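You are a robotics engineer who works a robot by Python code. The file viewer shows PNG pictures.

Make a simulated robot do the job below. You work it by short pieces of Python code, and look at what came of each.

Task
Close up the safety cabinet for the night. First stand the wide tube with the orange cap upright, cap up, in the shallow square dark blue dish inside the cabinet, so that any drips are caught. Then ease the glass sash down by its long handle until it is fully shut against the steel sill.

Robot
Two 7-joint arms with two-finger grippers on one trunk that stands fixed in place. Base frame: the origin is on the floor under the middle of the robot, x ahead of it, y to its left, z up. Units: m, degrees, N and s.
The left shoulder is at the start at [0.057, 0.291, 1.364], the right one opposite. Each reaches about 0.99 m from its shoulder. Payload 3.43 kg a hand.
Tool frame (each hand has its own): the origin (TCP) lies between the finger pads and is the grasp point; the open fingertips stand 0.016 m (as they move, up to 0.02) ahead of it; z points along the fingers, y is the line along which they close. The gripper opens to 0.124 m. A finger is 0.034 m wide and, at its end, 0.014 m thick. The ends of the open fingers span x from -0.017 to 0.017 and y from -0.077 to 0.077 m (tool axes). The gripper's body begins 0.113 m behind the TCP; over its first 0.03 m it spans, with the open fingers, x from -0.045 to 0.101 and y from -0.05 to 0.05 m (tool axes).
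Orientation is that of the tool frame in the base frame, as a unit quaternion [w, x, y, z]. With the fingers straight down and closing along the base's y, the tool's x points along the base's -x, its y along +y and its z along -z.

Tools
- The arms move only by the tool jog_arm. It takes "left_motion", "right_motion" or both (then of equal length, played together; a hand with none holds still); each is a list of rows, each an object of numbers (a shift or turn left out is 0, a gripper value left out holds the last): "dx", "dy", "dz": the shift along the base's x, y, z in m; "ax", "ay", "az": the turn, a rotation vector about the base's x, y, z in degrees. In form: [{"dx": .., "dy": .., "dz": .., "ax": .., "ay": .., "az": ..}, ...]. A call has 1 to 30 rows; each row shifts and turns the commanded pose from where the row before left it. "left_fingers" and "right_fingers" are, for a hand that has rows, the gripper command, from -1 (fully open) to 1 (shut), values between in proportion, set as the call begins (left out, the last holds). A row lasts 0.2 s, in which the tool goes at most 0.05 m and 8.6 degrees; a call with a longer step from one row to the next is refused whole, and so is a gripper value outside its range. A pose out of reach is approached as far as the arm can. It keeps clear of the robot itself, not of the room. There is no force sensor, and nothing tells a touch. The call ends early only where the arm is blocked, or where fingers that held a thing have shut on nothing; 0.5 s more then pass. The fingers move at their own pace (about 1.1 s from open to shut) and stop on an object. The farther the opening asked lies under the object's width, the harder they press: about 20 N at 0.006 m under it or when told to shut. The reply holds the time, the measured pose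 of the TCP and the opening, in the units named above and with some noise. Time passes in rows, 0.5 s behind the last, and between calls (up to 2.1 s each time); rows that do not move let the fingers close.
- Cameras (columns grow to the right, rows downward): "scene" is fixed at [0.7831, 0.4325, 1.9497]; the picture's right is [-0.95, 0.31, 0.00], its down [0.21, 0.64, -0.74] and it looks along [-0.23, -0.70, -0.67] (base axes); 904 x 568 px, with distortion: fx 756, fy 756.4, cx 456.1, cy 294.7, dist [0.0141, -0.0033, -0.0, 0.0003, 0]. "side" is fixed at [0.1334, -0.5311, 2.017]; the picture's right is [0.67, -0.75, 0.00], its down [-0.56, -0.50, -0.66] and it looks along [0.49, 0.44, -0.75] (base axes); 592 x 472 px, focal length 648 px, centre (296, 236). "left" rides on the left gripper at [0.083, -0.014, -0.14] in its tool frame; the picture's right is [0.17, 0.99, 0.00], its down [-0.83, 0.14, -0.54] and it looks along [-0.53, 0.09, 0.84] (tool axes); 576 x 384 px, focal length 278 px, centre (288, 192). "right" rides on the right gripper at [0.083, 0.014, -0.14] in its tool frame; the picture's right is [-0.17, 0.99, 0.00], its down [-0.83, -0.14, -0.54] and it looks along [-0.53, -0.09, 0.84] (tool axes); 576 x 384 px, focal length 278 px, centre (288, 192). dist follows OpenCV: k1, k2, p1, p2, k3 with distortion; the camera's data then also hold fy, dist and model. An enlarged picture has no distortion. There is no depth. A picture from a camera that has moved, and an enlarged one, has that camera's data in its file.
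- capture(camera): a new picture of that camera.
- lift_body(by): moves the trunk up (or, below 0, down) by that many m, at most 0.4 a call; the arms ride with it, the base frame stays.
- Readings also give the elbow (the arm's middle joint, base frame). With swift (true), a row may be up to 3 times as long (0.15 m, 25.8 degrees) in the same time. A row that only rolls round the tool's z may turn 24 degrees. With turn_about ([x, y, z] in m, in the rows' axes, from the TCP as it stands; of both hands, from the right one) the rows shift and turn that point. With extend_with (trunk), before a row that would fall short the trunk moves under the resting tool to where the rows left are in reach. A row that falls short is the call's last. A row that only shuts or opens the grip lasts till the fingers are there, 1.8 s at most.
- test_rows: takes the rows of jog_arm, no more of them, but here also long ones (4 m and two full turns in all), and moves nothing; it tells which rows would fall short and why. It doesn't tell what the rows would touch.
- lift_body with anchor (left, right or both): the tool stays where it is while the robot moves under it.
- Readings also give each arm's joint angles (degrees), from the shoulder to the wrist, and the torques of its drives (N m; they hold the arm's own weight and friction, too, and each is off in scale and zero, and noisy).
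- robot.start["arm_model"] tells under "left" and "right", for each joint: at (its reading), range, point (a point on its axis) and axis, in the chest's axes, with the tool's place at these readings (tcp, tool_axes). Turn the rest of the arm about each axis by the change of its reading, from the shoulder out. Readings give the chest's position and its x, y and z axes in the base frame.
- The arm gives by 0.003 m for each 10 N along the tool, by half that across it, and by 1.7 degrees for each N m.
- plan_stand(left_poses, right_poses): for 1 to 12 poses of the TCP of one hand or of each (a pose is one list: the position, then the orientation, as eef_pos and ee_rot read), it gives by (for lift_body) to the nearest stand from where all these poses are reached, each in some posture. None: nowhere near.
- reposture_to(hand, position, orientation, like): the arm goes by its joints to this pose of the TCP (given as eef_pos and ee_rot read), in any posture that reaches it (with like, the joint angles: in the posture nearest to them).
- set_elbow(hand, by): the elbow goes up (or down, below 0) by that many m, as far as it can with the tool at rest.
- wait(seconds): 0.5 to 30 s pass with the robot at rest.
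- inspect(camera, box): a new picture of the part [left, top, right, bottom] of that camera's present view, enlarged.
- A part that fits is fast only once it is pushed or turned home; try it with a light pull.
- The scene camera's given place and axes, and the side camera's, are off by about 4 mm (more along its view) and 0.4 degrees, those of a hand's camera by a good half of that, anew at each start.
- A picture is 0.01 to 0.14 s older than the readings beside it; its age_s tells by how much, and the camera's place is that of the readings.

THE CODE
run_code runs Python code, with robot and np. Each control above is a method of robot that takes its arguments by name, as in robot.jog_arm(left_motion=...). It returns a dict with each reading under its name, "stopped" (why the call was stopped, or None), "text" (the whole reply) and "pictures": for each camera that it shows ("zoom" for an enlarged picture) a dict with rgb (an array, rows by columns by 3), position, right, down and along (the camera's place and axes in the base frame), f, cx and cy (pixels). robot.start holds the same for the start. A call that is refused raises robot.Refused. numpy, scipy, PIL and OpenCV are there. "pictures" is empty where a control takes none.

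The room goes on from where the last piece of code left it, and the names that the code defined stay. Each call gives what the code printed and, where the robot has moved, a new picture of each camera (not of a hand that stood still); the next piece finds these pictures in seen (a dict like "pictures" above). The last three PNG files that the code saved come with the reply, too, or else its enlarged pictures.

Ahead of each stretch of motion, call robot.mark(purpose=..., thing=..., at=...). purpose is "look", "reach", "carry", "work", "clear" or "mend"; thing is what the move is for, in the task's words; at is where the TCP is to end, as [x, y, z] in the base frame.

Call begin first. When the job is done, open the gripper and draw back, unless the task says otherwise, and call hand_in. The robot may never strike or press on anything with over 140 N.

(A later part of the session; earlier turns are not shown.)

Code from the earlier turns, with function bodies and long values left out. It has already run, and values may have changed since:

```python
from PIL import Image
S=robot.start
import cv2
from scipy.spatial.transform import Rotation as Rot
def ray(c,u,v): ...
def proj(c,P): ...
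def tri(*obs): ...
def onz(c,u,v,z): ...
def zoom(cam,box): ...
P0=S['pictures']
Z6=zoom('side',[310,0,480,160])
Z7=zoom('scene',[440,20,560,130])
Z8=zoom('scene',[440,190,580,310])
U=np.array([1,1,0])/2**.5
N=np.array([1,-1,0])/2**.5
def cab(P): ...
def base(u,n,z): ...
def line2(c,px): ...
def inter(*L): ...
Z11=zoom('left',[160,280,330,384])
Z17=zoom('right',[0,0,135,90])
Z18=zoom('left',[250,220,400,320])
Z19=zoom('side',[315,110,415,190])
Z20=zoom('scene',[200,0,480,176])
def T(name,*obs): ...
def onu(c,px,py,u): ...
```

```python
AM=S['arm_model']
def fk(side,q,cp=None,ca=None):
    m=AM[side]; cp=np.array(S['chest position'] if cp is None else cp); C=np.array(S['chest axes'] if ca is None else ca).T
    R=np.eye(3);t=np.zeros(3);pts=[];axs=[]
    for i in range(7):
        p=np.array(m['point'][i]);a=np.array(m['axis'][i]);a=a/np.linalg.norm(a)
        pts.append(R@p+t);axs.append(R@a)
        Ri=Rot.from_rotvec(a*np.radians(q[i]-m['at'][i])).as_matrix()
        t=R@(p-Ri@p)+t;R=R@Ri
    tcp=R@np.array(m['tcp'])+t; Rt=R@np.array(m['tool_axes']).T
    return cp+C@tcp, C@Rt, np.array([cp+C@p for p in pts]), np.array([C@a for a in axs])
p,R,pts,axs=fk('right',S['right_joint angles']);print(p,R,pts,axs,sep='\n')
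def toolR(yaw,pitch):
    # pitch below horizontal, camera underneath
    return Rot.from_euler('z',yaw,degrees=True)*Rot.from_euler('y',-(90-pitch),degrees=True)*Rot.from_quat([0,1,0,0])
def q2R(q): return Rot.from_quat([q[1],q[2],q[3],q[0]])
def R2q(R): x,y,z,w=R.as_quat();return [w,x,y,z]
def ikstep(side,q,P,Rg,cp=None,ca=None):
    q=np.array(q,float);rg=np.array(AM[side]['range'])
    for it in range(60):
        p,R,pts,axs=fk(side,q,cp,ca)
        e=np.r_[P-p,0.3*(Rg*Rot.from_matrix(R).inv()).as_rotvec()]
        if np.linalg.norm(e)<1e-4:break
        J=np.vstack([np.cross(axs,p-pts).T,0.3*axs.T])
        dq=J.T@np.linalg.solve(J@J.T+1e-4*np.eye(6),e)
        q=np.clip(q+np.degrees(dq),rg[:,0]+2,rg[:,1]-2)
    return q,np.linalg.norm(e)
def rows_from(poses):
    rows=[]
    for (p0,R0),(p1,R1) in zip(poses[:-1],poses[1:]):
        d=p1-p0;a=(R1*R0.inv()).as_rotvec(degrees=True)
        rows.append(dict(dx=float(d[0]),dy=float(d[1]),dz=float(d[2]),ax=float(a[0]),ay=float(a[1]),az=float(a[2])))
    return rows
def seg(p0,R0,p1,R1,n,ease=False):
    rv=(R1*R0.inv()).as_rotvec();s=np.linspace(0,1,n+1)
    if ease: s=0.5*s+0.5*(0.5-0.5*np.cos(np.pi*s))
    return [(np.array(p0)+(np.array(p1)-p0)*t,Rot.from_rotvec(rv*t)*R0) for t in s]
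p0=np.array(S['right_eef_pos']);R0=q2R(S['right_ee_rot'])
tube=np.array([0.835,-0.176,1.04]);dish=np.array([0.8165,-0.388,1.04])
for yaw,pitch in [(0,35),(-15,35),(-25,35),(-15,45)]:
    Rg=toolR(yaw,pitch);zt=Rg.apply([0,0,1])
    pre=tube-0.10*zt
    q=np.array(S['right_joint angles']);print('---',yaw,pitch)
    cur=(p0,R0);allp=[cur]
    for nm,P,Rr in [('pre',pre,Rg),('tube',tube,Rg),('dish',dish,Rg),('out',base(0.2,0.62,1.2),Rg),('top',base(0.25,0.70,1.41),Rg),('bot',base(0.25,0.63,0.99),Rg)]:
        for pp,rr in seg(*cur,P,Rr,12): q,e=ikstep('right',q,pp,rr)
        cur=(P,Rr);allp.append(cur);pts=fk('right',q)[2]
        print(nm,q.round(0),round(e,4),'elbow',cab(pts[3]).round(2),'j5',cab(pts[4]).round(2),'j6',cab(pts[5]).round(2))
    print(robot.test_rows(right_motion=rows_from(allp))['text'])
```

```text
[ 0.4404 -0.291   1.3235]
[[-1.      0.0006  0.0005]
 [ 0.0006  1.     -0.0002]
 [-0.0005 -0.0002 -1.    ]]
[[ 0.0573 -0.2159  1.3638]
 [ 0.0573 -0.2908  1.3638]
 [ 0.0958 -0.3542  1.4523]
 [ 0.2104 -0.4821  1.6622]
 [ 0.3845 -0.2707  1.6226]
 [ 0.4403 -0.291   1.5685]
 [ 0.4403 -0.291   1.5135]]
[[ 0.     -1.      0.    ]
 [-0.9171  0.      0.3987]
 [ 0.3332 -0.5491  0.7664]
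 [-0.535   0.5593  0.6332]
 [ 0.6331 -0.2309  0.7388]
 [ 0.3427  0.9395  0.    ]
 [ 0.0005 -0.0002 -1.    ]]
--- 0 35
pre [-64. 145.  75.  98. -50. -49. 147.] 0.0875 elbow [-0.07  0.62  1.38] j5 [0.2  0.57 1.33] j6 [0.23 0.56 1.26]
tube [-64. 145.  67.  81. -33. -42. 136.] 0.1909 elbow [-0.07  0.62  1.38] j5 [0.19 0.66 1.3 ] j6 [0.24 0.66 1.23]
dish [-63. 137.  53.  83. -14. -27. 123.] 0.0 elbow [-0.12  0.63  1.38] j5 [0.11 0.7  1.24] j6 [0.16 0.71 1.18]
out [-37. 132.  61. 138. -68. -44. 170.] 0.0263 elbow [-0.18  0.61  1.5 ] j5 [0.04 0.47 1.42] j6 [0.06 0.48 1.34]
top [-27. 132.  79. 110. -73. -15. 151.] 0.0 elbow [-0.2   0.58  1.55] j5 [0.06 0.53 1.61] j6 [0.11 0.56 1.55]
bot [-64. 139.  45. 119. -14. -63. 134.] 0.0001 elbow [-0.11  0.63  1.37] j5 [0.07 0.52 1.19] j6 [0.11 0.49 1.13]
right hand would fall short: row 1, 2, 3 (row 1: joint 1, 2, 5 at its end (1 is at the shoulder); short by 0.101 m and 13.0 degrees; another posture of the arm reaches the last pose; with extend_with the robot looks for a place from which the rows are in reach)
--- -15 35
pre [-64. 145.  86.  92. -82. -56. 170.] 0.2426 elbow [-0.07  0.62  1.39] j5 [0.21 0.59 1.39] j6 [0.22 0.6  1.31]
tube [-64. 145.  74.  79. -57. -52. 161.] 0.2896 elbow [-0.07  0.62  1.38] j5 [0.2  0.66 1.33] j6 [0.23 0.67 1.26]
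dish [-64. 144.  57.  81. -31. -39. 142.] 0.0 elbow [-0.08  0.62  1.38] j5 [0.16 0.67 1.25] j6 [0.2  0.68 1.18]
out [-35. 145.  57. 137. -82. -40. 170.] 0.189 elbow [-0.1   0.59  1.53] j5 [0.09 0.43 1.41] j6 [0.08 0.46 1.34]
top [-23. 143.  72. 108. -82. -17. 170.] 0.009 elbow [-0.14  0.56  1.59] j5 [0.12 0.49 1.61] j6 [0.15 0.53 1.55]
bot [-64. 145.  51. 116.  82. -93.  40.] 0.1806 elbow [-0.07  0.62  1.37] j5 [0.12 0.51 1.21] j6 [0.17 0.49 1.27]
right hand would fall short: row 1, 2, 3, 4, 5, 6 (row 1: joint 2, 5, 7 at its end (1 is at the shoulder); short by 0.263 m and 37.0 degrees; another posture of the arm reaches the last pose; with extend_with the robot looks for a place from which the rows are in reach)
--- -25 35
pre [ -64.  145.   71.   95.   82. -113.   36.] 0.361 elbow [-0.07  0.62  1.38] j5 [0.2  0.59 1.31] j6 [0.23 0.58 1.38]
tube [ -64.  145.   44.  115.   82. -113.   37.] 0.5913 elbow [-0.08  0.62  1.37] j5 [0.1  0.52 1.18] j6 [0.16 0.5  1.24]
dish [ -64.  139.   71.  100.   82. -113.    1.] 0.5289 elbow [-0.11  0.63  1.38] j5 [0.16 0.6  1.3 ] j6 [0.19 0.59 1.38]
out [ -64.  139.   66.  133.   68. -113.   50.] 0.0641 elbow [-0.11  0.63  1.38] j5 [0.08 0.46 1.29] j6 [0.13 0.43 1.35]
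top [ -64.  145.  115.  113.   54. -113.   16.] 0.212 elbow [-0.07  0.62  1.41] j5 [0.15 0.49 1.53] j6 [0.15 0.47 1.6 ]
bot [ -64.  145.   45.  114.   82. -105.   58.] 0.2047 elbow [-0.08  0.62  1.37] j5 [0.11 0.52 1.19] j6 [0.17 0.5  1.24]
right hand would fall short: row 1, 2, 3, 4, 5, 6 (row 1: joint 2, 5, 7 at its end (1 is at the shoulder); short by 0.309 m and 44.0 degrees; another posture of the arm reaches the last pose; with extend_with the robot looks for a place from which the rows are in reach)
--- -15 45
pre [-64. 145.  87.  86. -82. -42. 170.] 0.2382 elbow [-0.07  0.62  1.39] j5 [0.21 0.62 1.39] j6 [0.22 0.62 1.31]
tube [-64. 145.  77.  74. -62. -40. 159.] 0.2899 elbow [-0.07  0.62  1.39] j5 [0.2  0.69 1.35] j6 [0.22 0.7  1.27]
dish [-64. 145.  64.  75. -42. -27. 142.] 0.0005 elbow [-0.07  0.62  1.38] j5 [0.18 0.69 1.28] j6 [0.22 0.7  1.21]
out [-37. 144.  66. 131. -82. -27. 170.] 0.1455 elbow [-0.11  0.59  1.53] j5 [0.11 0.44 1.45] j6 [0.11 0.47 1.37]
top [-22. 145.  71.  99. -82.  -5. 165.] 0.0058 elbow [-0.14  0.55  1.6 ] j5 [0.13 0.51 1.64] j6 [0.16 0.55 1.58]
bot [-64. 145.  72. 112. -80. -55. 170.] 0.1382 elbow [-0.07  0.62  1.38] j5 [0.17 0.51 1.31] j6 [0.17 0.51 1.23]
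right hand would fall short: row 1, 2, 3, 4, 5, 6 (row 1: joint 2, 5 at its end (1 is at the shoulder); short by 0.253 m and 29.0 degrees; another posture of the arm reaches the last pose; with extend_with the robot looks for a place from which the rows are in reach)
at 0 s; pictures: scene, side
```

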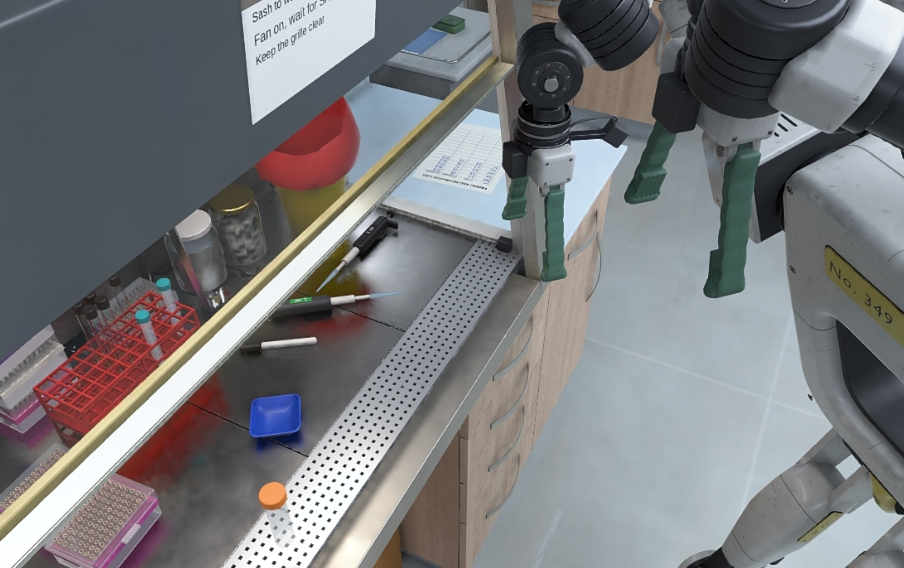

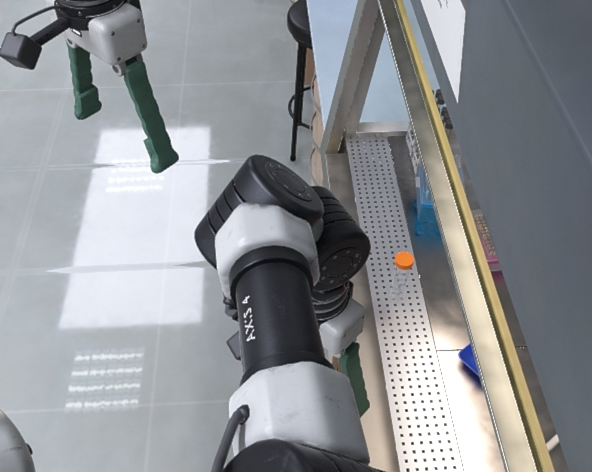

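```python
from scipy.optimize import least_squares
RG=np.array(AM['right']['range'])
def rodr(a,t):
    K=np.array([[0,-a[2],a[1]],[a[2],0,-a[0]],[-a[1],a[0],0]]);return np.eye(3)+np.sin(t)*K+(1-np.cos(t))*K@K
_M={s:(np.array(AM[s]['point']),np.array(AM[s]['axis'])/np.linalg.norm(AM[s]['axis'],axis=1)[:,None],np.array(AM[s]['at']),np.array(AM[s]['tcp']),np.array(AM[s]['tool_axes']).T) for s in AM}
def fk(side,q,cp=None,ca=None):
    PP,AA,at,tc,ta=_M[side]; cp=np.array(S['chest position'] if cp is None else cp); R=np.array(S['chest axes'] if ca is None else ca).T
    t=cp.copy();pts=[];axs=[]
    for i in range(7):
        p=PP[i];pts.append(R@p+t);axs.append(R@AA[i])
        Ri=rodr(AA[i],np.radians(q[i]-at[i]));t=R@(p-Ri@p)+t;R=R@Ri
    return R@tc+t,R@ta,np.array(pts),np.array(axs)
def ik(side,q0,P,Rg,w=0.02,cp=None,ca=None):
    mid=RG.mean(1);half=(RG[:,1]-RG[:,0])/2
    def f(q,w):
        p,R,_,_=fk(side,q,cp,ca)
        return np.r_[P-p,0.3*(Rg*Rot.from_matrix(R).inv()).as_rotvec(),w*((q-mid)/half)**3]
    r=least_squares(f,np.clip(q0,RG[:,0]+1,RG[:,1]-1),bounds=(RG[:,0],RG[:,1]),args=(w,),max_nfev=40)
    r=least_squares(f,r.x,bounds=(RG[:,0],RG[:,1]),args=(w/20,),max_nfev=20)
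    return r.x,np.linalg.norm(r.fun[:6])
rng=np.random.default_rng(0)
for roll in (0,180):
  for yaw,pitch in [(10,35),(-10,35),(-25,35)]:
    Rg=toolR(yaw,pitch)*Rot.from_euler('z',roll,degrees=True)
    sols=[]
    for k in range(14):
        q,e=ik('right',rng.uniform(RG[:,0],RG[:,1]),tube,Rg)
        if e<0.002 and all(np.abs(q-s).max()>15 for s in sols): sols.append(q)
    print(roll,yaw,pitch)
    for q in sols: print('   ',q.round(0),'elbow',fk('right',q)[2][3].round(2),cab(fk('right',q)[2][3]).round(2))
Rg=toolR(0,35)
print(robot.plan_stand(right_poses=[list(P)+R2q(Rg) for P in (tube,dish,base(0.25,0.70,1.41),base(0.25,0.63,0.99))])['text'])
```

```text
0 10 35
    [ 74.  23. -50.  77. -28. -47.  70.] elbow [ 0.36 -0.42  1.16] [-0.04  0.55  1.16]
0 -10 35
    [ 76.  17. -57.  75. -13. -67.  75.] elbow [ 0.37 -0.38  1.16] [-0.    0.53  1.16]
0 -25 35
    [ 78.  10. -62.  66.   4. -78.  72.] elbow [ 0.39 -0.33  1.17] [0.04 0.51 1.17]
180 10 35
    [ 56. -16.   7.  78.   9. -58. 154.] elbow [ 0.3  -0.19  1.08] [0.08 0.34 1.08]
    [ 87.  28. -73.  77. -28. -41. -90.] elbow [ 0.38 -0.45  1.23] [-0.04  0.59  1.23]
180 -10 35
    [ 59. -15. -12.  71.  42. -50. 159.] elbow [ 0.31 -0.19  1.09] [0.09 0.35 1.09]
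    [ 88.  20. -73.  73. -32. -61. -74.] elbow [ 0.4  -0.39  1.23] [0.01 0.56 1.23]
180 -25 35
    [ 67. -18. -19.  55.  59. -44. 166.] elbow [ 0.34 -0.16  1.13] [0.12 0.36 1.13]
    [ 88.  11. -71.  62. -37. -73. -64.] elbow [ 0.42 -0.34  1.23] [0.06 0.53 1.23]
by: -0.1
at 0 s; pictures: scene, side
```

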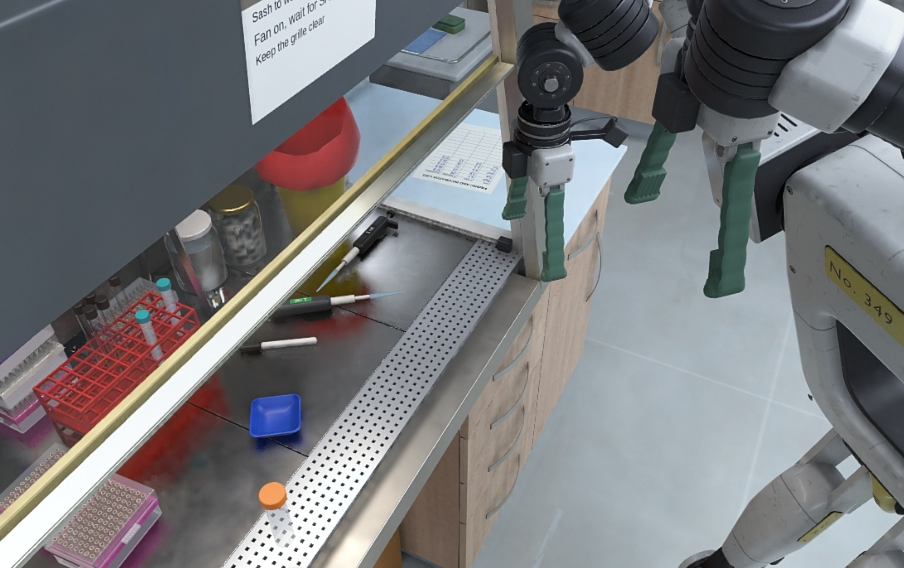

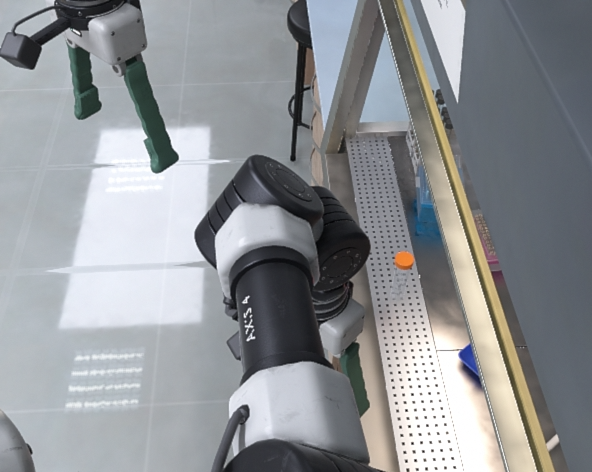

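```python
q0=np.array(S['right_joint angles'])
def handpts(p,R):
    L=[(0,0.077,0.016),(0,-0.077,0.016),(0.12,0.014,-0.155),(0,0,0)]
    return np.array([p+R@np.array(l) for l in L])
def sim(q0,q1,n=10):
    for t in np.linspace(0,1,n+1):
        p,R,pts,_=fk('right',q0+(q1-q0)*t);h=handpts(p,R)
        print(round(t,2),'tcp',p.round(2),cab(p).round(2),'maxn',round(max(h@N),2),'elb',cab(pts[3]).round(2),'j5',cab(pts[4]).round(2),'j6',cab(pts[5]).round(2))
Rg=toolR(-5,35);zt=Rg.apply([0,0,1])
for pre in (tube-0.14*zt, np.array([0.66,-0.15,1.16])):
    q1,e=ik('right',[74,23,-50,77,-28,-47,70],pre,Rg);print(pre,q1.round(0),e)
    sim(q0,q1)
q=q1
for nm,P,Rr in [('tube',tube,Rg),('dish',dish,Rg),('out',base(0.3,0.62,1.2),Rg),('top',base(0.3,0.70,1.41),toolR(-15,40)),('mid',base(0.3,0.665,1.2),toolR(-15,40)),('bot',base(0.3,0.63,0.99),toolR(-15,40)),('top',base(0.1,0.70,1.41),toolR(-45,40)),('mid',base(0.1,0.665,1.2),toolR(-45,40)),('bot',base(0.1,0.63,0.99),toolR(-45,40)),('top',base(0.25,0.70,1.41),toolR(-45,40)),('mid',base(0.25,0.665,1.2),toolR(-45,40)),('bot',base(0.25,0.63,0.99),toolR(-45,40))]:
    q,e=ik('right',q,P,Rr);pts=fk('right',q)[2]
    print(nm,q.round(0),round(e,4),'elbow',cab(pts[3]).round(2),'j5',cab(pts[4]).round(2),'j6',cab(pts[5]).round(2),pts[5].round(2))
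```

```text
[ 0.7208 -0.166   1.1203] [ 61.  18. -43. 106.  12. -86.  37.] 1.8315364060864102e-06
0.0 tcp [ 0.44 -0.29  1.32] [0.11 0.52 1.32] maxn 0.57 elb [-0.19  0.49  1.66] j5 [0.08 0.46 1.62] j6 [0.11 0.52 1.57]
0.1 tcp [ 0.51 -0.36  1.34] [0.11 0.61 1.34] maxn 0.67 elb [-0.28  0.51  1.62] j5 [-0.    0.54  1.62] j6 [0.03 0.58 1.57]
0.2 tcp [ 0.56 -0.42  1.35] [0.1  0.69 1.35] maxn 0.76 elb [-0.35  0.52  1.57] j5 [-0.08  0.59  1.59] j6 [-0.04  0.64  1.54]
0.3 tcp [ 0.6  -0.49  1.34] [0.08 0.77 1.34] maxn 0.84 elb [-0.39  0.53  1.49] j5 [-0.14  0.64  1.54] j6 [-0.09  0.68  1.49]
0.4 tcp [ 0.64 -0.54  1.32] [0.07 0.83 1.32] maxn 0.9 elb [-0.41  0.54  1.4 ] j5 [-0.18  0.67  1.46] j6 [-0.11  0.7   1.43]
0.5 tcp [ 0.66 -0.57  1.28] [0.07 0.87 1.28] maxn 0.94 elb [-0.41  0.54  1.32] j5 [-0.18  0.68  1.38] j6 [-0.1   0.71  1.35]
0.6 tcp [ 0.69 -0.56  1.23] [0.09 0.89 1.23] maxn 0.95 elb [-0.37  0.55  1.24] j5 [-0.14  0.68  1.3 ] j6 [-0.06  0.71  1.29]
0.7 tcp [ 0.72 -0.52  1.18] [0.14 0.87 1.18] maxn 0.93 elb [-0.31  0.55  1.17] j5 [-0.07  0.66  1.23] j6 [0.01 0.68 1.24]
0.8 tcp [ 0.74 -0.43  1.14] [0.22 0.83 1.14] maxn 0.88 elb [-0.23  0.54  1.12] j5 [0.02 0.62 1.2 ] j6 [0.1  0.63 1.22]
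0.9 tcp [ 0.74 -0.31  1.12] [0.31 0.74 1.12] maxn 0.8 elb [-0.14  0.52  1.1 ] j5 [0.11 0.56 1.19] j6 [0.19 0.56 1.23]
1.0 tcp [ 0.72 -0.17  1.12] [0.39 0.63 1.12] maxn 0.69 elb [-0.05  0.5   1.09] j5 [0.2  0.47 1.21] j6 [0.26 0.47 1.26]
[ 0.66 -0.15  1.16] [ 64.  20. -48. 118.  11. -98.  43.] 3.557474890115718e-06
0.0 tcp [ 0.44 -0.29  1.32] [0.11 0.52 1.32] maxn 0.57 elb [-0.19  0.49  1.66] j5 [0.08 0.46 1.62] j6 [0.11 0.52 1.57]
0.1 tcp [ 0.5  -0.36  1.33] [0.1  0.61 1.33] maxn 0.67 elb [-0.28  0.51  1.63] j5 [-0.    0.53  1.62] j6 [0.03 0.58 1.56]
0.2 tcp [ 0.56 -0.42  1.34] [0.09 0.69 1.34] maxn 0.76 elb [-0.35  0.52  1.57] j5 [-0.08  0.59  1.59] j6 [-0.04  0.63  1.53]
0.3 tcp [ 0.6  -0.48  1.33] [0.08 0.76 1.33] maxn 0.83 elb [-0.39  0.53  1.5 ] j5 [-0.14  0.62  1.53] j6 [-0.08  0.66  1.48]
0.4 tcp [ 0.63 -0.52  1.31] [0.07 0.81 1.31] maxn 0.88 elb [-0.41  0.54  1.41] j5 [-0.17  0.65  1.46] j6 [-0.1   0.68  1.42]
0.5 tcp [ 0.65 -0.54  1.28] [0.08 0.84 1.28] maxn 0.91 elb [-0.41  0.54  1.33] j5 [-0.16  0.66  1.38] j6 [-0.09  0.68  1.36]
0.6 tcp [ 0.68 -0.53  1.24] [0.11 0.85 1.24] maxn 0.91 elb [-0.37  0.55  1.25] j5 [-0.12  0.65  1.31] j6 [-0.04  0.67  1.3 ]
0.7 tcp [ 0.7  -0.48  1.2 ] [0.16 0.83 1.2 ] maxn 0.88 elb [-0.31  0.55  1.18] j5 [-0.06  0.63  1.26] j6 [0.02 0.63 1.26]
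0.8 tcp [ 0.71 -0.39  1.17] [0.22 0.78 1.17] maxn 0.83 elb [-0.23  0.55  1.13] j5 [0.02 0.58 1.23] j6 [0.1  0.58 1.25]
0.9 tcp [ 0.7  -0.28  1.16] [0.3  0.69 1.16] maxn 0.74 elb [-0.15  0.54  1.11] j5 [0.11 0.52 1.23] j6 [0.17 0.51 1.27]
1.0 tcp [ 0.66 -0.15  1.16] [0.36 0.57 1.16] maxn 0.63 elb [-0.05  0.51  1.11] j5 [0.17 0.44 1.25] j6 [0.23 0.42 1.3 ]
tube [ 75.  19. -55.  76. -17. -62.  75.] 0.0 elbow [-0.02  0.54  1.16] j5 [0.26 0.57 1.19] j6 [0.34 0.56 1.18] [ 0.64 -0.16  1.18]
dish [ 63.  35. -31.  82. -28. -50.  66.] 0.0 elbow [-0.14  0.56  1.14] j5 [0.09 0.69 1.19] j6 [0.17 0.7  1.18] [ 0.62 -0.37  1.18]
out [119.  38. -90. 120. -84. -46. 172.] 0.0175 elbow [-0.09  0.62  1.41] j5 [0.15 0.48 1.42] j6 [0.17 0.48 1.34] [ 0.46 -0.22  1.34]
top [ 157.   28. -112.   95.  -78.   -9.  168.] 0.0 elbow [-0.1   0.54  1.61] j5 [0.18 0.49 1.63] j6 [0.21 0.54 1.57] [ 0.53 -0.23  1.57]
mid [123.  35. -93. 108. -84. -38. 172.] 0.0245 elbow [-0.07  0.62  1.43] j5 [0.19 0.52 1.44] j6 [0.2  0.53 1.36] [ 0.51 -0.23  1.36]
bot [ 57.  31. -60. 108.  24. -85.  51.] 0.0 elbow [-0.14  0.52  1.09] j5 [0.13 0.47 1.11] j6 [0.21 0.47 1.15] [ 0.48 -0.18  1.15]
top [  70.   32.  -11.  125.    0. -115.   39.] 0.1208 elbow [-0.11  0.58  1.17] j5 [0.03 0.56 1.41] j6 [0.06 0.55 1.48] [ 0.44 -0.34  1.48]
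mid [  47.   38.  -21.  135.    0. -115.   62.] 0.0531 elbow [-0.21  0.52  1.1 ] j5 [0.01 0.51 1.27] j6 [0.07 0.49 1.32] [ 0.4  -0.3   1.32]
bot [  52.   48.  -61.  126.    1. -110.   98.] 0.0 elbow [-0.24  0.55  1.13] j5 [0.03 0.47 1.14] j6 [0.1  0.44 1.15] [ 0.38 -0.24  1.15]
top [  90.   20.  -32.   98.    0. -115.   52.] 0.0922 elbow [0.   0.58 1.26] j5 [0.19 0.57 1.46] j6 [0.24 0.56 1.52] [ 0.56 -0.22  1.52]
mid [  70.   26.  -43.  111.    0. -115.   71.] 0.0474 elbow [-0.07  0.55  1.15] j5 [0.17 0.52 1.29] j6 [0.23 0.5  1.33] [ 0.52 -0.19  1.33]
bot [  65.   28.  -67.  104.    4. -110.   93.] 0.0 elbow [-0.09  0.54  1.12] j5 [0.17 0.47 1.13] j6 [0.25 0.44 1.15] [ 0.49 -0.14  1.15]
at 0 s; pictures: none, as the robot has not moved
```

```python
from scipy.optimize import minimize
def spheres(side,q,cp=None,ca=None):
    p,R,pts,ax=fk(side,q,cp,ca)
    C=[pts[3],(pts[3]+pts[4])/2,pts[4],pts[5],p+R@[0,0,-0.14],p+R@[0.1,0,-0.15],p+R@[0,0.07,0],p+R@[0,-0.07,0]]
    return p,R,np.array(C),np.array([0.095,0.06,0.08,0.065,0.065,0.035,0.025,0.025])
def front_clear(C,r):
    # distance to the plane of the posts' front faces / hood
    n=C@N;z=C[:,2]
    lim=np.where(z>1.5,0.655,np.minimum(0.607+(z-0.955)*0.17,0.68))
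    return lim-n-r
Rpre=toolR(5,32);ppre=tube-0.13*Rpre.apply([0,0,1])
qpre,e=ik('right',[74,23,-50,77,-28,-47,70],ppre,Rpre);print(qpre,e)
ts=np.linspace(0,1,13)
def cost(q1,verbose=False):
    c=0;P=[];cl=[];bd=[]
    for t in ts:
        p,R,C,r=spheres('right',q0+(q1-q0)*t);P.append(p);k=front_clear(C,r)
        if C[0]@U<-0.38:k[0]+=0.05
        cl.append(k);bd.append(np.min(C[3:,0]-r[3:])-0.22)
    P=np.array(P);cl=np.array(cl);bd=np.array(bd)
    c+=200*np.sum(np.maximum(0.05-cl[:,1:],0)**2)+200*np.sum(np.maximum(0.02-bd,0)**2)
    L=np.linalg.norm(np.diff(P,axis=0),axis=1).sum()+np.linalg.norm(P[-1]-ppre)
    c+=L+0.15*(Rpre*Rot.from_matrix(R).inv()).magnitude()
    c+=0.002*max(q1[1]-62,0)**2+2e-5*np.sum((q1-qpre)**2)
    if verbose: print(np.c_[P,cl,bd].round(3),L)
    return c
best=None
for k in range(4):
    x0=np.array([30,60,-20,138,-10,-50,80.])+rng.normal(0,15,7)*(k>0)
    r=minimize(cost,np.clip(x0,RG[:,0]+5,RG[:,1]-5),bounds=[(a+5,b-5) for a,b in RG],method='L-BFGS-B',options=dict(maxiter=60))
    print(r.fun,r.x.round(0))
    if best is None or r.fun<best.fun:best=r
cost(best.x,True);print(fk('right',best.x)[1])
pl=np.array(S['left_eef_pos']);Rl=q2R(S['left_ee_rot'])
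for pit in (25,35,45):
    print(pit,robot.test_rows(left_motion=rows_from([(pl,Rl),(base(0.33,0.695,1.43),toolR(-45,pit)),(base(0.33,0.66,1.2),toolR(-45,pit)),(base(0.33,0.625,0.98),toolR(-45,pit))]))['text'])
```

```text
[ 59.3126  23.578  -31.5403 106.9472 -38.8708 -71.1187  72.9984] 1.5304052456827669e-06
1.8438311101427538 [ 53.  70.  25. 139. -48.  29. 114.]
1.8438311173130932 [ 53.  70.  25. 139. -48.  29. 114.]
1.8438311341259577 [ 53.  70.  25. 139. -48.  29. 114.]
1.8438311198859694 [ 53.  70.  25. 139. -48.  29. 114.]
[[ 0.44  -0.291  1.324  0.07   0.119  0.112  0.073  0.098  0.199  0.177  0.078  0.085]
 [ 0.44  -0.309  1.338  0.066  0.109  0.097  0.059  0.085  0.182  0.17   0.065  0.074]
 [ 0.439 -0.322  1.35   0.063  0.101  0.084  0.048  0.075  0.168  0.167  0.055  0.063]
 [ 0.437 -0.331  1.36   0.061  0.095  0.075  0.041  0.068  0.157  0.167  0.049  0.052]
 [ 0.434 -0.336  1.369  0.057  0.09   0.068  0.036  0.065  0.148  0.169  0.045  0.043]
 [ 0.432 -0.336  1.378  0.103  0.085  0.062  0.033  0.064  0.141  0.173  0.046  0.037]
 [ 0.43  -0.332  1.387  0.098  0.08   0.058  0.032  0.065  0.136  0.18   0.049  0.034]
 [ 0.427 -0.323  1.398  0.117  0.076  0.054  0.033  0.069  0.132  0.19   0.057  0.031]
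 [ 0.423 -0.311  1.411  0.109  0.096  0.052  0.035  0.075  0.13   0.203  0.069  0.022]
 [ 0.418 -0.295  1.426  0.099  0.09   0.05   0.039  0.084  0.13   0.218  0.083  0.014]
 [ 0.411 -0.277  1.444  0.083  0.085  0.05   0.044  0.095  0.132  0.236  0.101  0.009]
 [ 0.4   -0.256  1.464  0.066  0.08   0.05   0.052  0.109  0.138  0.258  0.124  0.006]
 [ 0.385 -0.235  1.486 -0.     0.075  0.077  0.061  0.125  0.147  0.282  0.152  0.004]] 0.742174304458519
[[-0.0172 -0.9193  0.3931]
 [-0.085   0.3931  0.9156]
 [-0.9962 -0.0177 -0.0849]]
25 left hand would fall short: row 1, 2, 3 (row 1: the arm would meet the robot's body; short by 0.396 m and 77.0 degrees; another posture of the arm reaches the last pose; with extend_with the robot looks for a place from which the rows are in reach)
35 left hand would fall short: row 1, 2, 3 (row 1: the arm would meet the robot's body; short by 0.395 m and 69.0 degrees; another posture of the arm reaches the last pose; with extend_with the robot looks for a place from which the rows are in reach)
45 left hand would fall short: row 1, 2, 3 (row 1: the arm would meet the robot's body; short by 0.395 m and 62.0 degrees; another posture of the arm reaches the last pose; with extend_with the robot looks for a place from which the rows are in reach)
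at 0 s; pictures: scene, side
```

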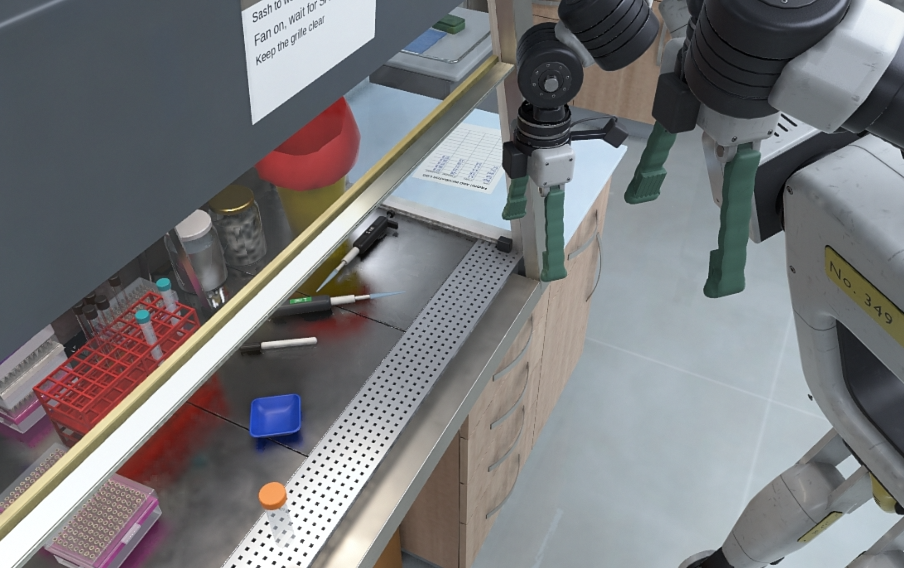

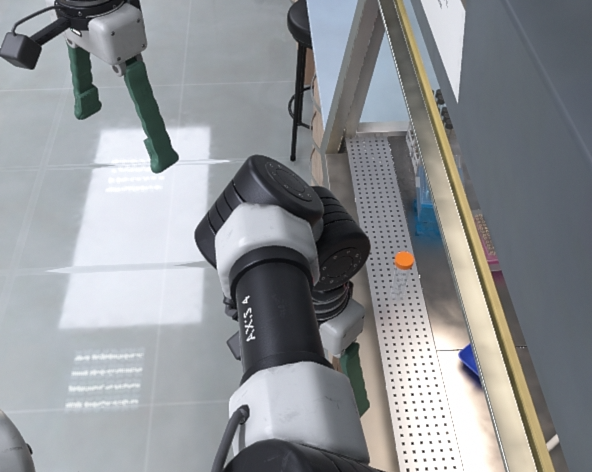

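```python
def draw(c,Cs,rs,lines=(),name='ov.png',sc=1.5):
    im=cv2.resize(np.ascontiguousarray(c['rgb']),None,fx=sc,fy=sc)
    for C,r in zip(Cs,rs):
        z=(C-c['position'])@c['along']
        if z>0.05: cv2.circle(im,tuple(int(v) for v in proj(c,C)*sc),int(r/z*c['f']*sc),(255,0,0),1)
    for a,b in lines:
        cv2.line(im,tuple(int(v) for v in proj(c,a)*sc),tuple(int(v) for v in proj(c,b)*sc),(0,255,0),1)
    Image.fromarray(im).save(name)
_,_,C,r=spheres('right',q0);_,_,Cl,rl=spheres('left',np.array(S['left_joint angles']))
lines=[(base(-0.235,0.61,0.955),base(-0.235,0.61+0.17*0.6,1.555)),(base(-0.285,0.61,0.955),base(-0.285,0.61+0.17*0.6,1.555)),(base(-0.28,0.6624,1.586),base(0.6,0.6624,1.586))]
draw(P0['scene'],np.r_[C,Cl],np.r_[r,rl],lines,'a.png',1.3);draw(P0['side'],np.r_[C,Cl],np.r_[r,rl],lines,'b.png')
T('notice corner',(Z20,169,404),(Z6,481,304));T('notice corner',(Z20,562,120),(Z6,481,304))
```

```text
notice corner [ 0.7499 -0.2624  1.5525] [0.3447 0.7158 1.5525] [0.0216, 0.0216]
notice corner [ 0.6273 -0.304   1.6243] [0.2285 0.6585 1.6243] [0.0001, 0.0001]
at 0 s; pictures: a.png, b.png
```

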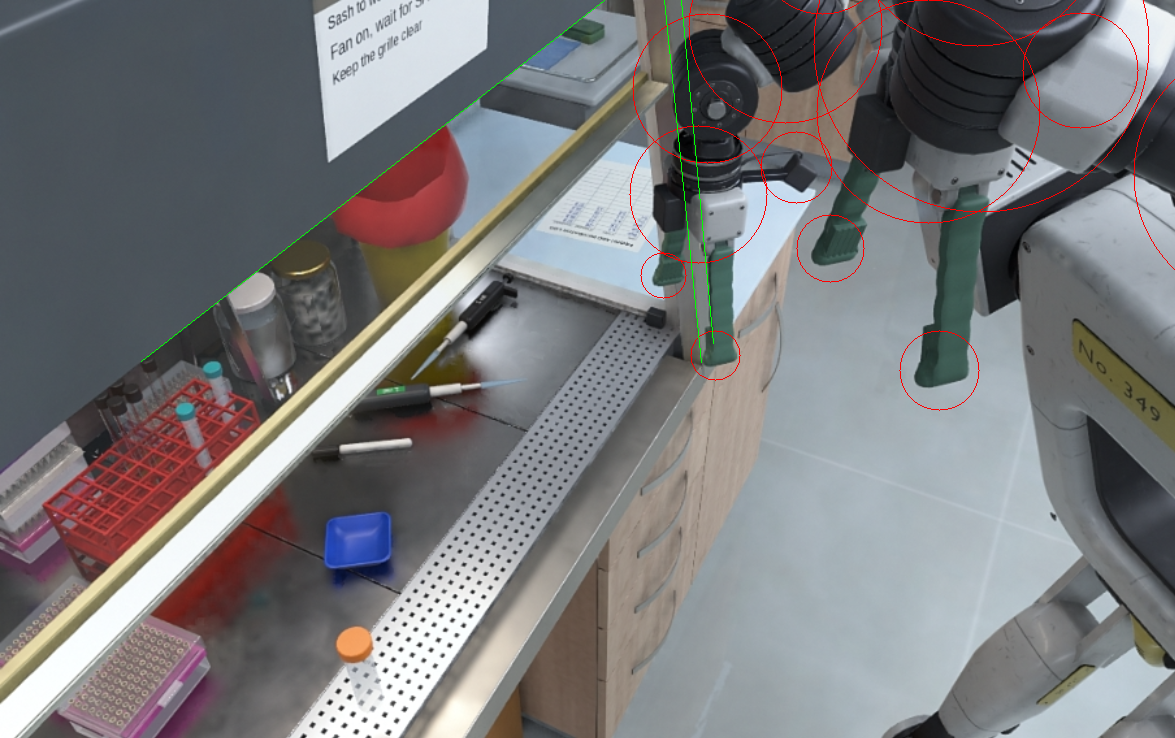

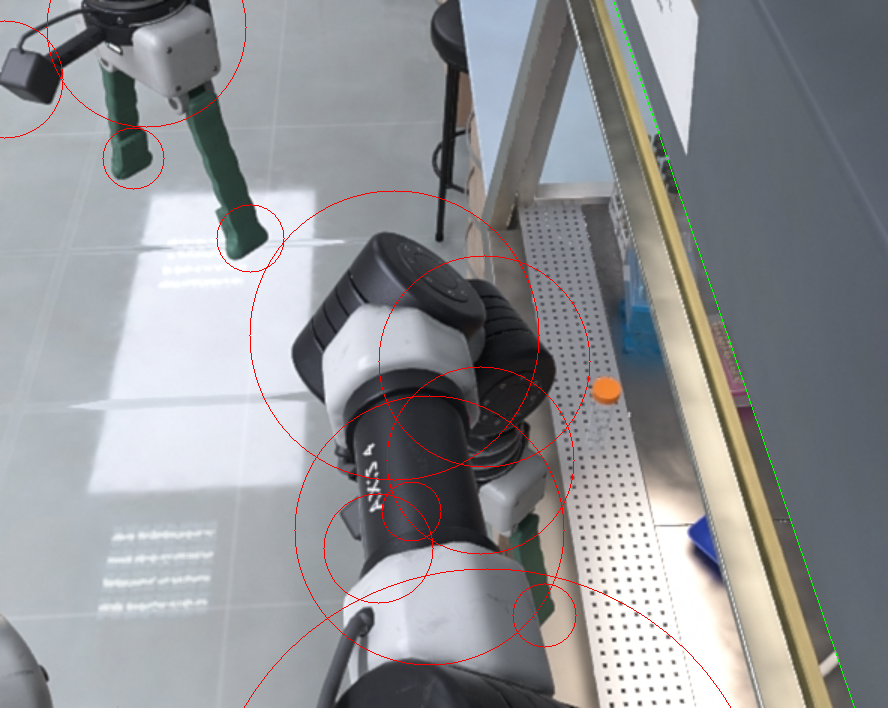

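```python
RAD=np.array([0.085,0.045,0.065,0.058,0.06,0.03,0.022,0.022])
def clearance(C,r,zh=1.382):
    u=C@U;n=C@N;z=C[:,2]
    hood=np.sqrt(np.maximum(0.655-n,0)**2+np.maximum(1.58-z,0)**2+np.maximum(-0.31-u,0)**2)
    post=np.hypot(u+0.26,(0.635+(z-0.955)*0.17-n))-0.036
    nh=0.705+(zh-1.382)*0.17
    du=np.maximum(-0.24-u,0)
    handle=np.sqrt((n-nh)**2+(z-zh)**2+du**2)-0.015
    glass=np.sqrt(np.maximum(0.725+(z-1.385)*0.17-n,0)**2+np.maximum(zh-z,0)**2+du**2)
    sill=np.hypot(np.maximum(0.6-n,0),np.maximum(z-0.975,0))
    return np.min([hood,post,handle,glass,sill],axis=0)-r
Rpre=toolR(5,32);ppre=tube-0.15*Rpre.apply([0,0,1])
qpre,e=ik('right',[74,23,-50,77,-28,-47,70],ppre,Rpre);print(ppre,qpre,e)
def cost2(qa,verbose=False,qb=None):
    qb=qpre if qb is None else qb
    c=0
    for a,b in ((q0,qa),(qa,qb)):
        P=[];cl=[];bd=[];lf=[]
        for t in np.linspace(0,1,11):
            p,R,C,_=spheres('right',a+(b-a)*t);P.append(p);cl.append(clearance(C,RAD))
            bd.append(np.min(C[4:,0]-RAD[4:])-0.22);lf.append((np.linalg.norm(C[:,None]-Cl[None],axis=2)-RAD[:,None]-RAD[None]).min())
            c+=100*np.sum(np.maximum(C@N+RAD-0.76,0)**2)
        P=np.array(P);cl=np.array(cl);bd=np.array(bd);lf=np.array(lf)
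        d=P[-1]-P[0];s=np.clip((P-P[0])@d/(d@d),0,1);dev=np.linalg.norm(P-P[0]-s[:,None]*d,axis=1)
        sink=min(P[0,2],P[-1,2])-P[:,2].min()
        c+=200*(np.sum(np.maximum(0.07-cl,0)**2)+np.sum(np.maximum(0.02-bd,0)**2)+np.sum(np.maximum(0.07-lf,0)**2)+np.sum(np.maximum(dev-0.13,0)**2)+max(sink-0.01,0)**2)
        L=np.linalg.norm(np.diff(P,axis=0),axis=1).sum();c+=L+0.004*np.linalg.norm(b-a)
        if verbose: print(np.c_[P,P@N,cl.min(1),cl.argmin(1),bd,lf,dev].round(3),L)
    return c
best=None
for k in range(4):
    x0=np.array([40,60,0,138,-50,10,110.])+rng.normal(0,15,7)*(k>0)
    r=minimize(cost2,np.clip(x0,RG[:,0]+7,RG[:,1]-7),bounds=[(a+7,b-7) for a,b in RG],method='L-BFGS-B',options=dict(maxiter=60))
    print(r.fun,r.x.round(0))
    if best is None or r.fun<best.fun:best=r
qa=best.x;cost2(qa,True);print(fk('right',qa)[1]);print(fk('right',qa)[2])
```

```text
[ 0.7083 -0.1871  1.1195] [ 53.9572  17.9348 -22.6418 110.8701 -40.1457 -75.6394  64.9605] 2.4210258901975983e-06
4.62131400318197 [  4.  83.  23. 137. -30.  28. 134.]
4.6213252921905275 [  4.  83.  23. 137. -30.  28. 134.]
4.62131451570317 [  4.  83.  23. 137. -30.  28. 134.]
4.621319281488407 [  4.  83.  23. 137. -30.  28. 133.]
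[[ 0.44  -0.291  1.324  0.517  0.08   0.     0.09   0.13   0.   ]
 [ 0.441 -0.303  1.309  0.526  0.059  3.     0.089  0.167  0.019]
 [ 0.44  -0.311  1.294  0.531  0.047  3.     0.085  0.203  0.035]
 [ 0.437 -0.314  1.279  0.531  0.035  0.     0.08   0.23   0.047]
 [ 0.434 -0.311  1.265  0.527  0.03   0.     0.074  0.251  0.054]
 [ 0.43  -0.305  1.253  0.52   0.041  0.     0.068  0.264  0.057]
 [ 0.426 -0.294  1.245  0.509  0.049  3.     0.061  0.264  0.055]
 [ 0.421 -0.28   1.24   0.496  0.042  3.     0.054  0.26   0.048]
 [ 0.416 -0.264  1.24   0.481  0.046  3.     0.047  0.253  0.036]
 [ 0.412 -0.247  1.245  0.466  0.053  2.     0.041  0.243  0.02 ]
 [ 0.407 -0.23   1.255  0.45   0.062  2.     0.035  0.229  0.   ]] 0.16491485521069071
[[ 0.407 -0.23   1.255  0.45   0.062  2.     0.035  0.229  0.   ]
 [ 0.465 -0.259  1.25   0.512  0.057  2.     0.072  0.242  0.041]
 [ 0.516 -0.288  1.24   0.569  0.051  2.     0.109  0.27   0.078]
 [ 0.559 -0.314  1.223  0.617  0.051  2.     0.144  0.306  0.108]
 [ 0.597 -0.33   1.202  0.655  0.048  1.     0.177  0.345  0.128]
 [ 0.628 -0.335  1.177  0.681  0.052  1.     0.205  0.381  0.135]
 [ 0.655 -0.326  1.153  0.694  0.041  0.     0.23   0.377  0.13 ]
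 [ 0.677 -0.305  1.133  0.694  0.04   0.     0.25   0.354  0.112]
 [ 0.693 -0.272  1.119  0.683  0.055  0.     0.265  0.324  0.083]
 [ 0.704 -0.232  1.114  0.662  0.058  0.     0.274  0.289  0.045]
 [ 0.708 -0.187  1.119  0.633  0.067  0.     0.279  0.249  0.   ]] 0.46374603485199295
[[-0.8345 -0.4879  0.2558]
 [ 0.0448  0.4026  0.9143]
 [-0.5491  0.7745 -0.3141]]
[[ 0.0573 -0.2159  1.3638]
 [ 0.0573 -0.2908  1.3638]
 [ 0.0529 -0.4053  1.3498]
 [ 0.0745 -0.674   1.3199]
 [ 0.2911 -0.5068  1.3615]
 [ 0.3441 -0.4541  1.3323]
 [ 0.3582 -0.4038  1.3151]]
at 0 s; pictures: none, as the robot has not moved
```

```python
def cost3(x,verbose=False):
    qa=x[:7];qb=x[7:];c=0
    for a,b in ((q0,qa),(qa,qb)):
        P=[];cl=[];bd=[];lf=[]
        for t in np.linspace(0,1,11):
            p,R,C,_=spheres('right',a+(b-a)*t);P.append(p);cl.append(clearance(C,RAD))
            bd.append(np.min(C[4:,0]-RAD[4:])-0.22);lf.append((np.linalg.norm(C[:,None]-Cl[None],axis=2)-RAD[:,None]-RAD[None]).min())
        P=np.array(P);cl=np.array(cl);bd=np.array(bd);lf=np.array(lf)
        d=P[-1]-P[0];s=np.clip((P-P[0])@d/(d@d),0,1);dev=np.linalg.norm(P-P[0]-s[:,None]*d,axis=1)
        sink=min(P[0,2],P[-1,2])-P[:,2].min()
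        c+=0.1*np.sum(np.exp(-(cl-0.05)/0.008))+500*(np.sum(np.maximum(0.02-bd,0)**2)+np.sum(np.maximum(0.08-lf,0)**2)+np.sum(np.maximum(dev-0.14,0)**2)+max(sink-0.01,0)**2)
        L=np.linalg.norm(np.diff(P,axis=0),axis=1).sum();c+=L+0.004*np.linalg.norm(b-a)
        if verbose: print(np.c_[P,P@N,cl[:,:4],cl[:,4:].min(1),bd,lf,dev].round(3),L)
    c+=300*np.sum((p-ppre)**2)+20*(Rpre*Rot.from_matrix(R).inv()).magnitude()**2
    return c
Rpre=toolR(8,32);ppre=tube-0.16*Rpre.apply([0,0,1])
r=minimize(cost3,np.r_[[25,80,25,137,-45,28,125],qpre],bounds=[(a+5,b-5) for a,b in RG]*2,method='L-BFGS-B',options=dict(maxiter=120))
print(r.fun,r.x.round(0));cost3(r.x,True);X=r.x
print(fk('right',X[7:])[1],ppre)
```

```text
2.8331258335615854 [  8. 142. -15. 139. -10.  -0. 108.  38.  -2.  -9. 120.  -0. -75.   1.]
[[ 0.44  -0.291  1.324  0.517  0.08   0.134  0.127  0.08   0.113  0.09   0.13   0.   ]
 [ 0.452 -0.309  1.298  0.538  0.08   0.125  0.11   0.072  0.103  0.097  0.139  0.013]
 [ 0.46  -0.326  1.273  0.556  0.079  0.117  0.095  0.071  0.084  0.102  0.153  0.023]
 [ 0.465 -0.341  1.249  0.57   0.079  0.11   0.083  0.077  0.07   0.104  0.171  0.028]
 [ 0.466 -0.355  1.226  0.58   0.079  0.104  0.077  0.088  0.062  0.104  0.193  0.03 ]
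 [ 0.464 -0.366  1.204  0.587  0.079  0.099  0.076  0.079  0.061  0.101  0.216  0.03 ]
 [ 0.46  -0.375  1.185  0.591  0.079  0.095  0.08   0.069  0.066  0.096  0.24   0.026]
 [ 0.455 -0.382  1.167  0.592  0.08   0.094  0.088  0.065  0.074  0.089  0.265  0.021]
 [ 0.448 -0.388  1.153  0.591  0.08   0.094  0.096  0.066  0.085  0.079  0.289  0.015]
 [ 0.44  -0.393  1.142  0.589  0.081  0.097  0.089  0.071  0.097  0.068  0.314  0.007]
 [ 0.433 -0.398  1.134  0.587  0.082  0.101  0.088  0.081  0.108  0.056  0.337  0.   ]] 0.22963067139734897
[[ 0.433 -0.398  1.134  0.587  0.082  0.101  0.088  0.081  0.108  0.056  0.337  0.   ]
 [ 0.482 -0.389  1.148  0.616  0.057  0.102  0.065  0.073  0.098  0.092  0.368  0.029]
 [ 0.527 -0.388  1.166  0.647  0.076  0.082  0.054  0.074  0.091  0.127  0.382  0.063]
 [ 0.563 -0.395  1.181  0.678  0.107  0.065  0.059  0.083  0.088  0.158  0.389  0.096]
 [ 0.593 -0.404  1.19   0.705  0.1    0.055  0.059  0.098  0.091  0.183  0.395  0.123]
 [ 0.617 -0.41   1.188  0.726  0.084  0.051  0.074  0.116  0.1    0.202  0.397  0.14 ]
 [ 0.637 -0.406  1.176  0.737  0.067  0.063  0.104  0.134  0.105  0.219  0.386  0.144]
 [ 0.653 -0.385  1.157  0.734  0.065  0.099  0.147  0.151  0.091  0.234  0.368  0.134]
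 [ 0.666 -0.344  1.136  0.714  0.091  0.128  0.141  0.164  0.083  0.242  0.341  0.108]
 [ 0.675 -0.28   1.123  0.675  0.131  0.15   0.154  0.175  0.093  0.247  0.305  0.064]
 [ 0.676 -0.196  1.124  0.617  0.184  0.192  0.187  0.185  0.127  0.248  0.261  0.   ]] 0.450945252852471
[[-0.4717 -0.1475  0.8693]
 [-0.0663  0.989   0.1319]
 [-0.8792  0.0046 -0.4763]] [ 0.7006 -0.1949  1.1248]
at 0 s; pictures: none, as the robot has not moved
```

```python
def chk(a,b,n=41):
    P=[];cl=[]
    for t in np.linspace(0,1,n):
        p,R,C,_=spheres('right',a+(b-a)*t);P.append(p);cl.append(clearance(C,RAD))
    P=np.array(P);d=P[-1]-P[0];s=np.clip((P-P[0])@d/(d@d),0,1);dev=np.linalg.norm(P-P[0]-s[:,None]*d,axis=1)
    print('minclear',np.min(cl,axis=0).round(3),'dev',dev.max().round(3),'sink',(min(P[0,2],P[-1,2])-P[:,2].min()).round(3),'len',np.linalg.norm(np.diff(P,axis=0),axis=1).sum().round(2),'maxn',(P@N).max().round(2))
qa=X[:7].copy()
Rg=toolR(8,32);ppre=tube-0.17*Rg.apply([0,0,1])
qb,e=ikstep('right',X[7:],ppre,Rg);print(qb.round(1),e,ppre,fk('right',qb)[2])
chk(q0,qa);chk(qa,qb)
q=qb;cur=(ppre,Rg)
for nm,P,Rr in [('tube',tube,Rg),('dish',dish,Rg),('out',base(0.2,0.66,1.2),Rg),('top',base(0.3,0.70,1.41),toolR(0,15)),('mid',base(0.3,0.665,1.2),toolR(0,25)),('bot',base(0.3,0.63,0.99),toolR(0,35))]:
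    for pp,rr in seg(*cur,P,Rr,12): q,e=ikstep('right',q,pp,rr)
    cur=(P,Rr);pts=fk('right',q)[2]
    print(nm,q.round(0),round(e,4),'elbow',pts[3].round(2),clearance(spheres('right',q)[2],RAD).round(2))
print('left')
for pit in (25,35,45):
  q=np.array(S['left_joint angles']);cur=(pl,Rl)
  for nm,P in [('top',base(0.36,0.695,1.42)),('mid',base(0.36,0.66,1.2)),('bot',base(0.36,0.625,0.98))]:
    Rr=toolR(-45,pit)
    for pp,rr in seg(*cur,P,Rr,12): q,e=ikstep('left',q,pp,rr)
    cur=(P,Rr);pts=fk('left',q)[2]
    print(pit,nm,q.round(0),round(e,4),'elbow',pts[3].round(2),clearance(spheres('left',q)[2],RAD).round(2))
```

```text
[ 42.7  -1.7  -9.3 116.1   0.8 -79.9   1.5] 1.3170936460831563e-05 [ 0.6922 -0.1961  1.1301] [[ 0.0573 -0.2159  1.3638]
 [ 0.0573 -0.2908  1.3638]
 [ 0.0999 -0.2873  1.2566]
 [ 0.2288 -0.274   1.0183]
 [ 0.4335 -0.2344  1.2004]
 [ 0.4865 -0.2249  1.2599]
 [ 0.5326 -0.2185  1.2308]]
minclear [0.079 0.094 0.076 0.064 0.061 0.113 0.15  0.102] dev 0.031 sink 0.0 len 0.23 maxn 0.59
minclear [0.05  0.044 0.048 0.068 0.072 0.094 0.125 0.131] dev 0.171 sink 0.004 len 0.51 maxn 0.77
tube [ 54.  -4.  -8.  80.   0. -55.   2.] 0.0 elbow [ 0.29 -0.26  1.06] [0.14 0.14 0.11 0.14 0.08 0.03 0.04 0.04]
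dish [ 55.   3.  24.  80. -34. -57.   4.] 0.0 elbow [ 0.3  -0.32  1.06] [0.1  0.09 0.1  0.14 0.08 0.03 0.04 0.04]
out [ 121.  -21.  131.  137.  -82. -105.  -34.] 0.1921 elbow [ 0.42 -0.18  1.41] [0.18 0.18 0.15 0.09 0.07 0.17 0.14 0.18]
top [ 72.  -9.  13. 119. -37. -94.  21.] 0.0 elbow [ 0.37 -0.24  1.15] [ 0.15  0.18  0.08  0.1   0.04  0.08  0.02 -0.02]
mid [ 48.   8.  -3. 123. -36. -82.  43.] 0.0 elbow [ 0.26 -0.34  1.04] [0.1  0.17 0.14 0.14 0.1  0.18 0.17 0.15]
bot [ 48.  36. -48. 112.  -0. -68.  58.] 0.0 elbow [ 0.22 -0.5   1.08] [ 0.04  0.11  0.11  0.13  0.05  0.07  0.   -0.01]
left
25 top [ 117.  -21. -145.    4.   71.   53. -118.] 0.3835 elbow [0.41 0.14 1.37] [0.41 0.33 0.18 0.15 0.09 0.2  0.07 0.06]
25 mid [  94.  -21. -145.    4.   82.   78.  -85.] 0.5789 elbow [0.39 0.14 1.24] [0.41 0.33 0.2  0.22 0.16 0.28 0.13 0.14]
25 bot [  66.  -21. -145.    4.   82.   75. -102.] 0.5517 elbow [0.29 0.14 1.1 ] [0.42 0.35 0.23 0.17 0.17 0.27 0.24 0.15]
35 top [ 126.  -21. -145.    4.   53.   55. -139.] 0.2521 elbow [0.4  0.14 1.43] [ 0.4   0.32  0.17  0.11  0.06  0.18 -0.    0.06]
35 mid [  96.  -21. -145.    4.   82.   76. -102.] 0.4776 elbow [0.39 0.14 1.25] [0.42 0.34 0.21 0.2  0.17 0.28 0.11 0.17]
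35 bot [  67.  -21. -145.    4.   82.   69.  -87.] 0.6012 elbow [0.29 0.14 1.1 ] [0.42 0.35 0.22 0.17 0.15 0.25 0.23 0.12]
45 top [ 133.  -21. -145.    4.   28.   63. -164.] 0.1577 elbow [0.39 0.14 1.47] [0.4  0.31 0.17 0.11 0.03 0.15 0.03 0.05]
45 mid [ 100.  -21. -145.    4.   82.   77. -117.] 0.3873 elbow [0.4  0.14 1.27] [0.42 0.35 0.23 0.18 0.2  0.28 0.11 0.2 ]
45 bot [  74.  -21. -145.    4.   82.   72. -111.] 0.5093 elbow [0.32 0.14 1.13] [0.41 0.32 0.19 0.14 0.13 0.25 0.18 0.12]
at 0 s; pictures: none, as the robot has not moved
```

```python
qa=X[:7].copy();qb=X[7:].copy();chk(qa,qb)
pa,Ra,_,_=fk('right',qa);pb,Rb,_,_=fk('right',qb)
def show(r,side='right'):
    print('stopped',r['stopped'],'t',r['time'],'pos',r[side+'_eef_pos'],'cab',cab(r[side+'_eef_pos']),'rot',r[side+'_ee_rot'],'w',r[side+'_gripper_width'])
    print(' q',r[side+'_joint angles'],'tau',r[side+'_joint torques'],'elbow',r[side+'_elbow'],'chest',r['chest position'])
robot.mark(purpose='reach',thing='wide tube with the orange cap',at=[float(v) for v in tube])
r=robot.reposture_to(hand='right',position=[float(v) for v in pa],orientation=[float(v) for v in R2q(Rot.from_matrix(Ra))],like=[float(v) for v in qa])
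print(r['text']);print(qa.round(1))
```

```text
minclear [0.055 0.051 0.053 0.073 0.088 0.083 0.121 0.126] dev 0.144 sink 0.003 len 0.45 maxn 0.74
time: 3.0
left_eef_pos: [0.4338, -0.0046, 1.5426]
left_ee_rot: [-0.001, 0.0, 1.0, 0.0]
left_gripper_width: 0.1238
left_joint angles: [169.7, -3.1, -125.8, 57.9, 67.3, 115.3, -64.3]
left_joint torques: [18.67, 8.28, 3.69, -7.84, -0.11, 0.02, -0.03]
left_elbow: [0.2763, 0.2448, 1.679]
right_eef_pos: [0.4318, -0.3978, 1.1336]
right_ee_rot: [0.22, -0.332, 0.917, 0.024]
right_gripper_width: 0.1241
right_joint angles: [9.7, 136.1, -10.7, 139.0, -18.2, -0.1, 107.9]
right_joint torques: [10.86, 13.19, 6.12, -2.7, 0.94, -0.07, -0.04]
right_elbow: [0.1435, -0.5587, 1.6259]
trunk travel left (down, up): [-0.514, 0.077]
chest position: [0.0383, 0.0001, 1.3704]
chest axes: [[0.9329, 0.0, -0.3601], [0.0, 1.0, 0.0], [0.3601, 0.0, 0.9329]]
[  7.8 142.  -15.1 139.   -9.7  -0.2 107.6]
at 3 s; pictures: scene, right, side
```

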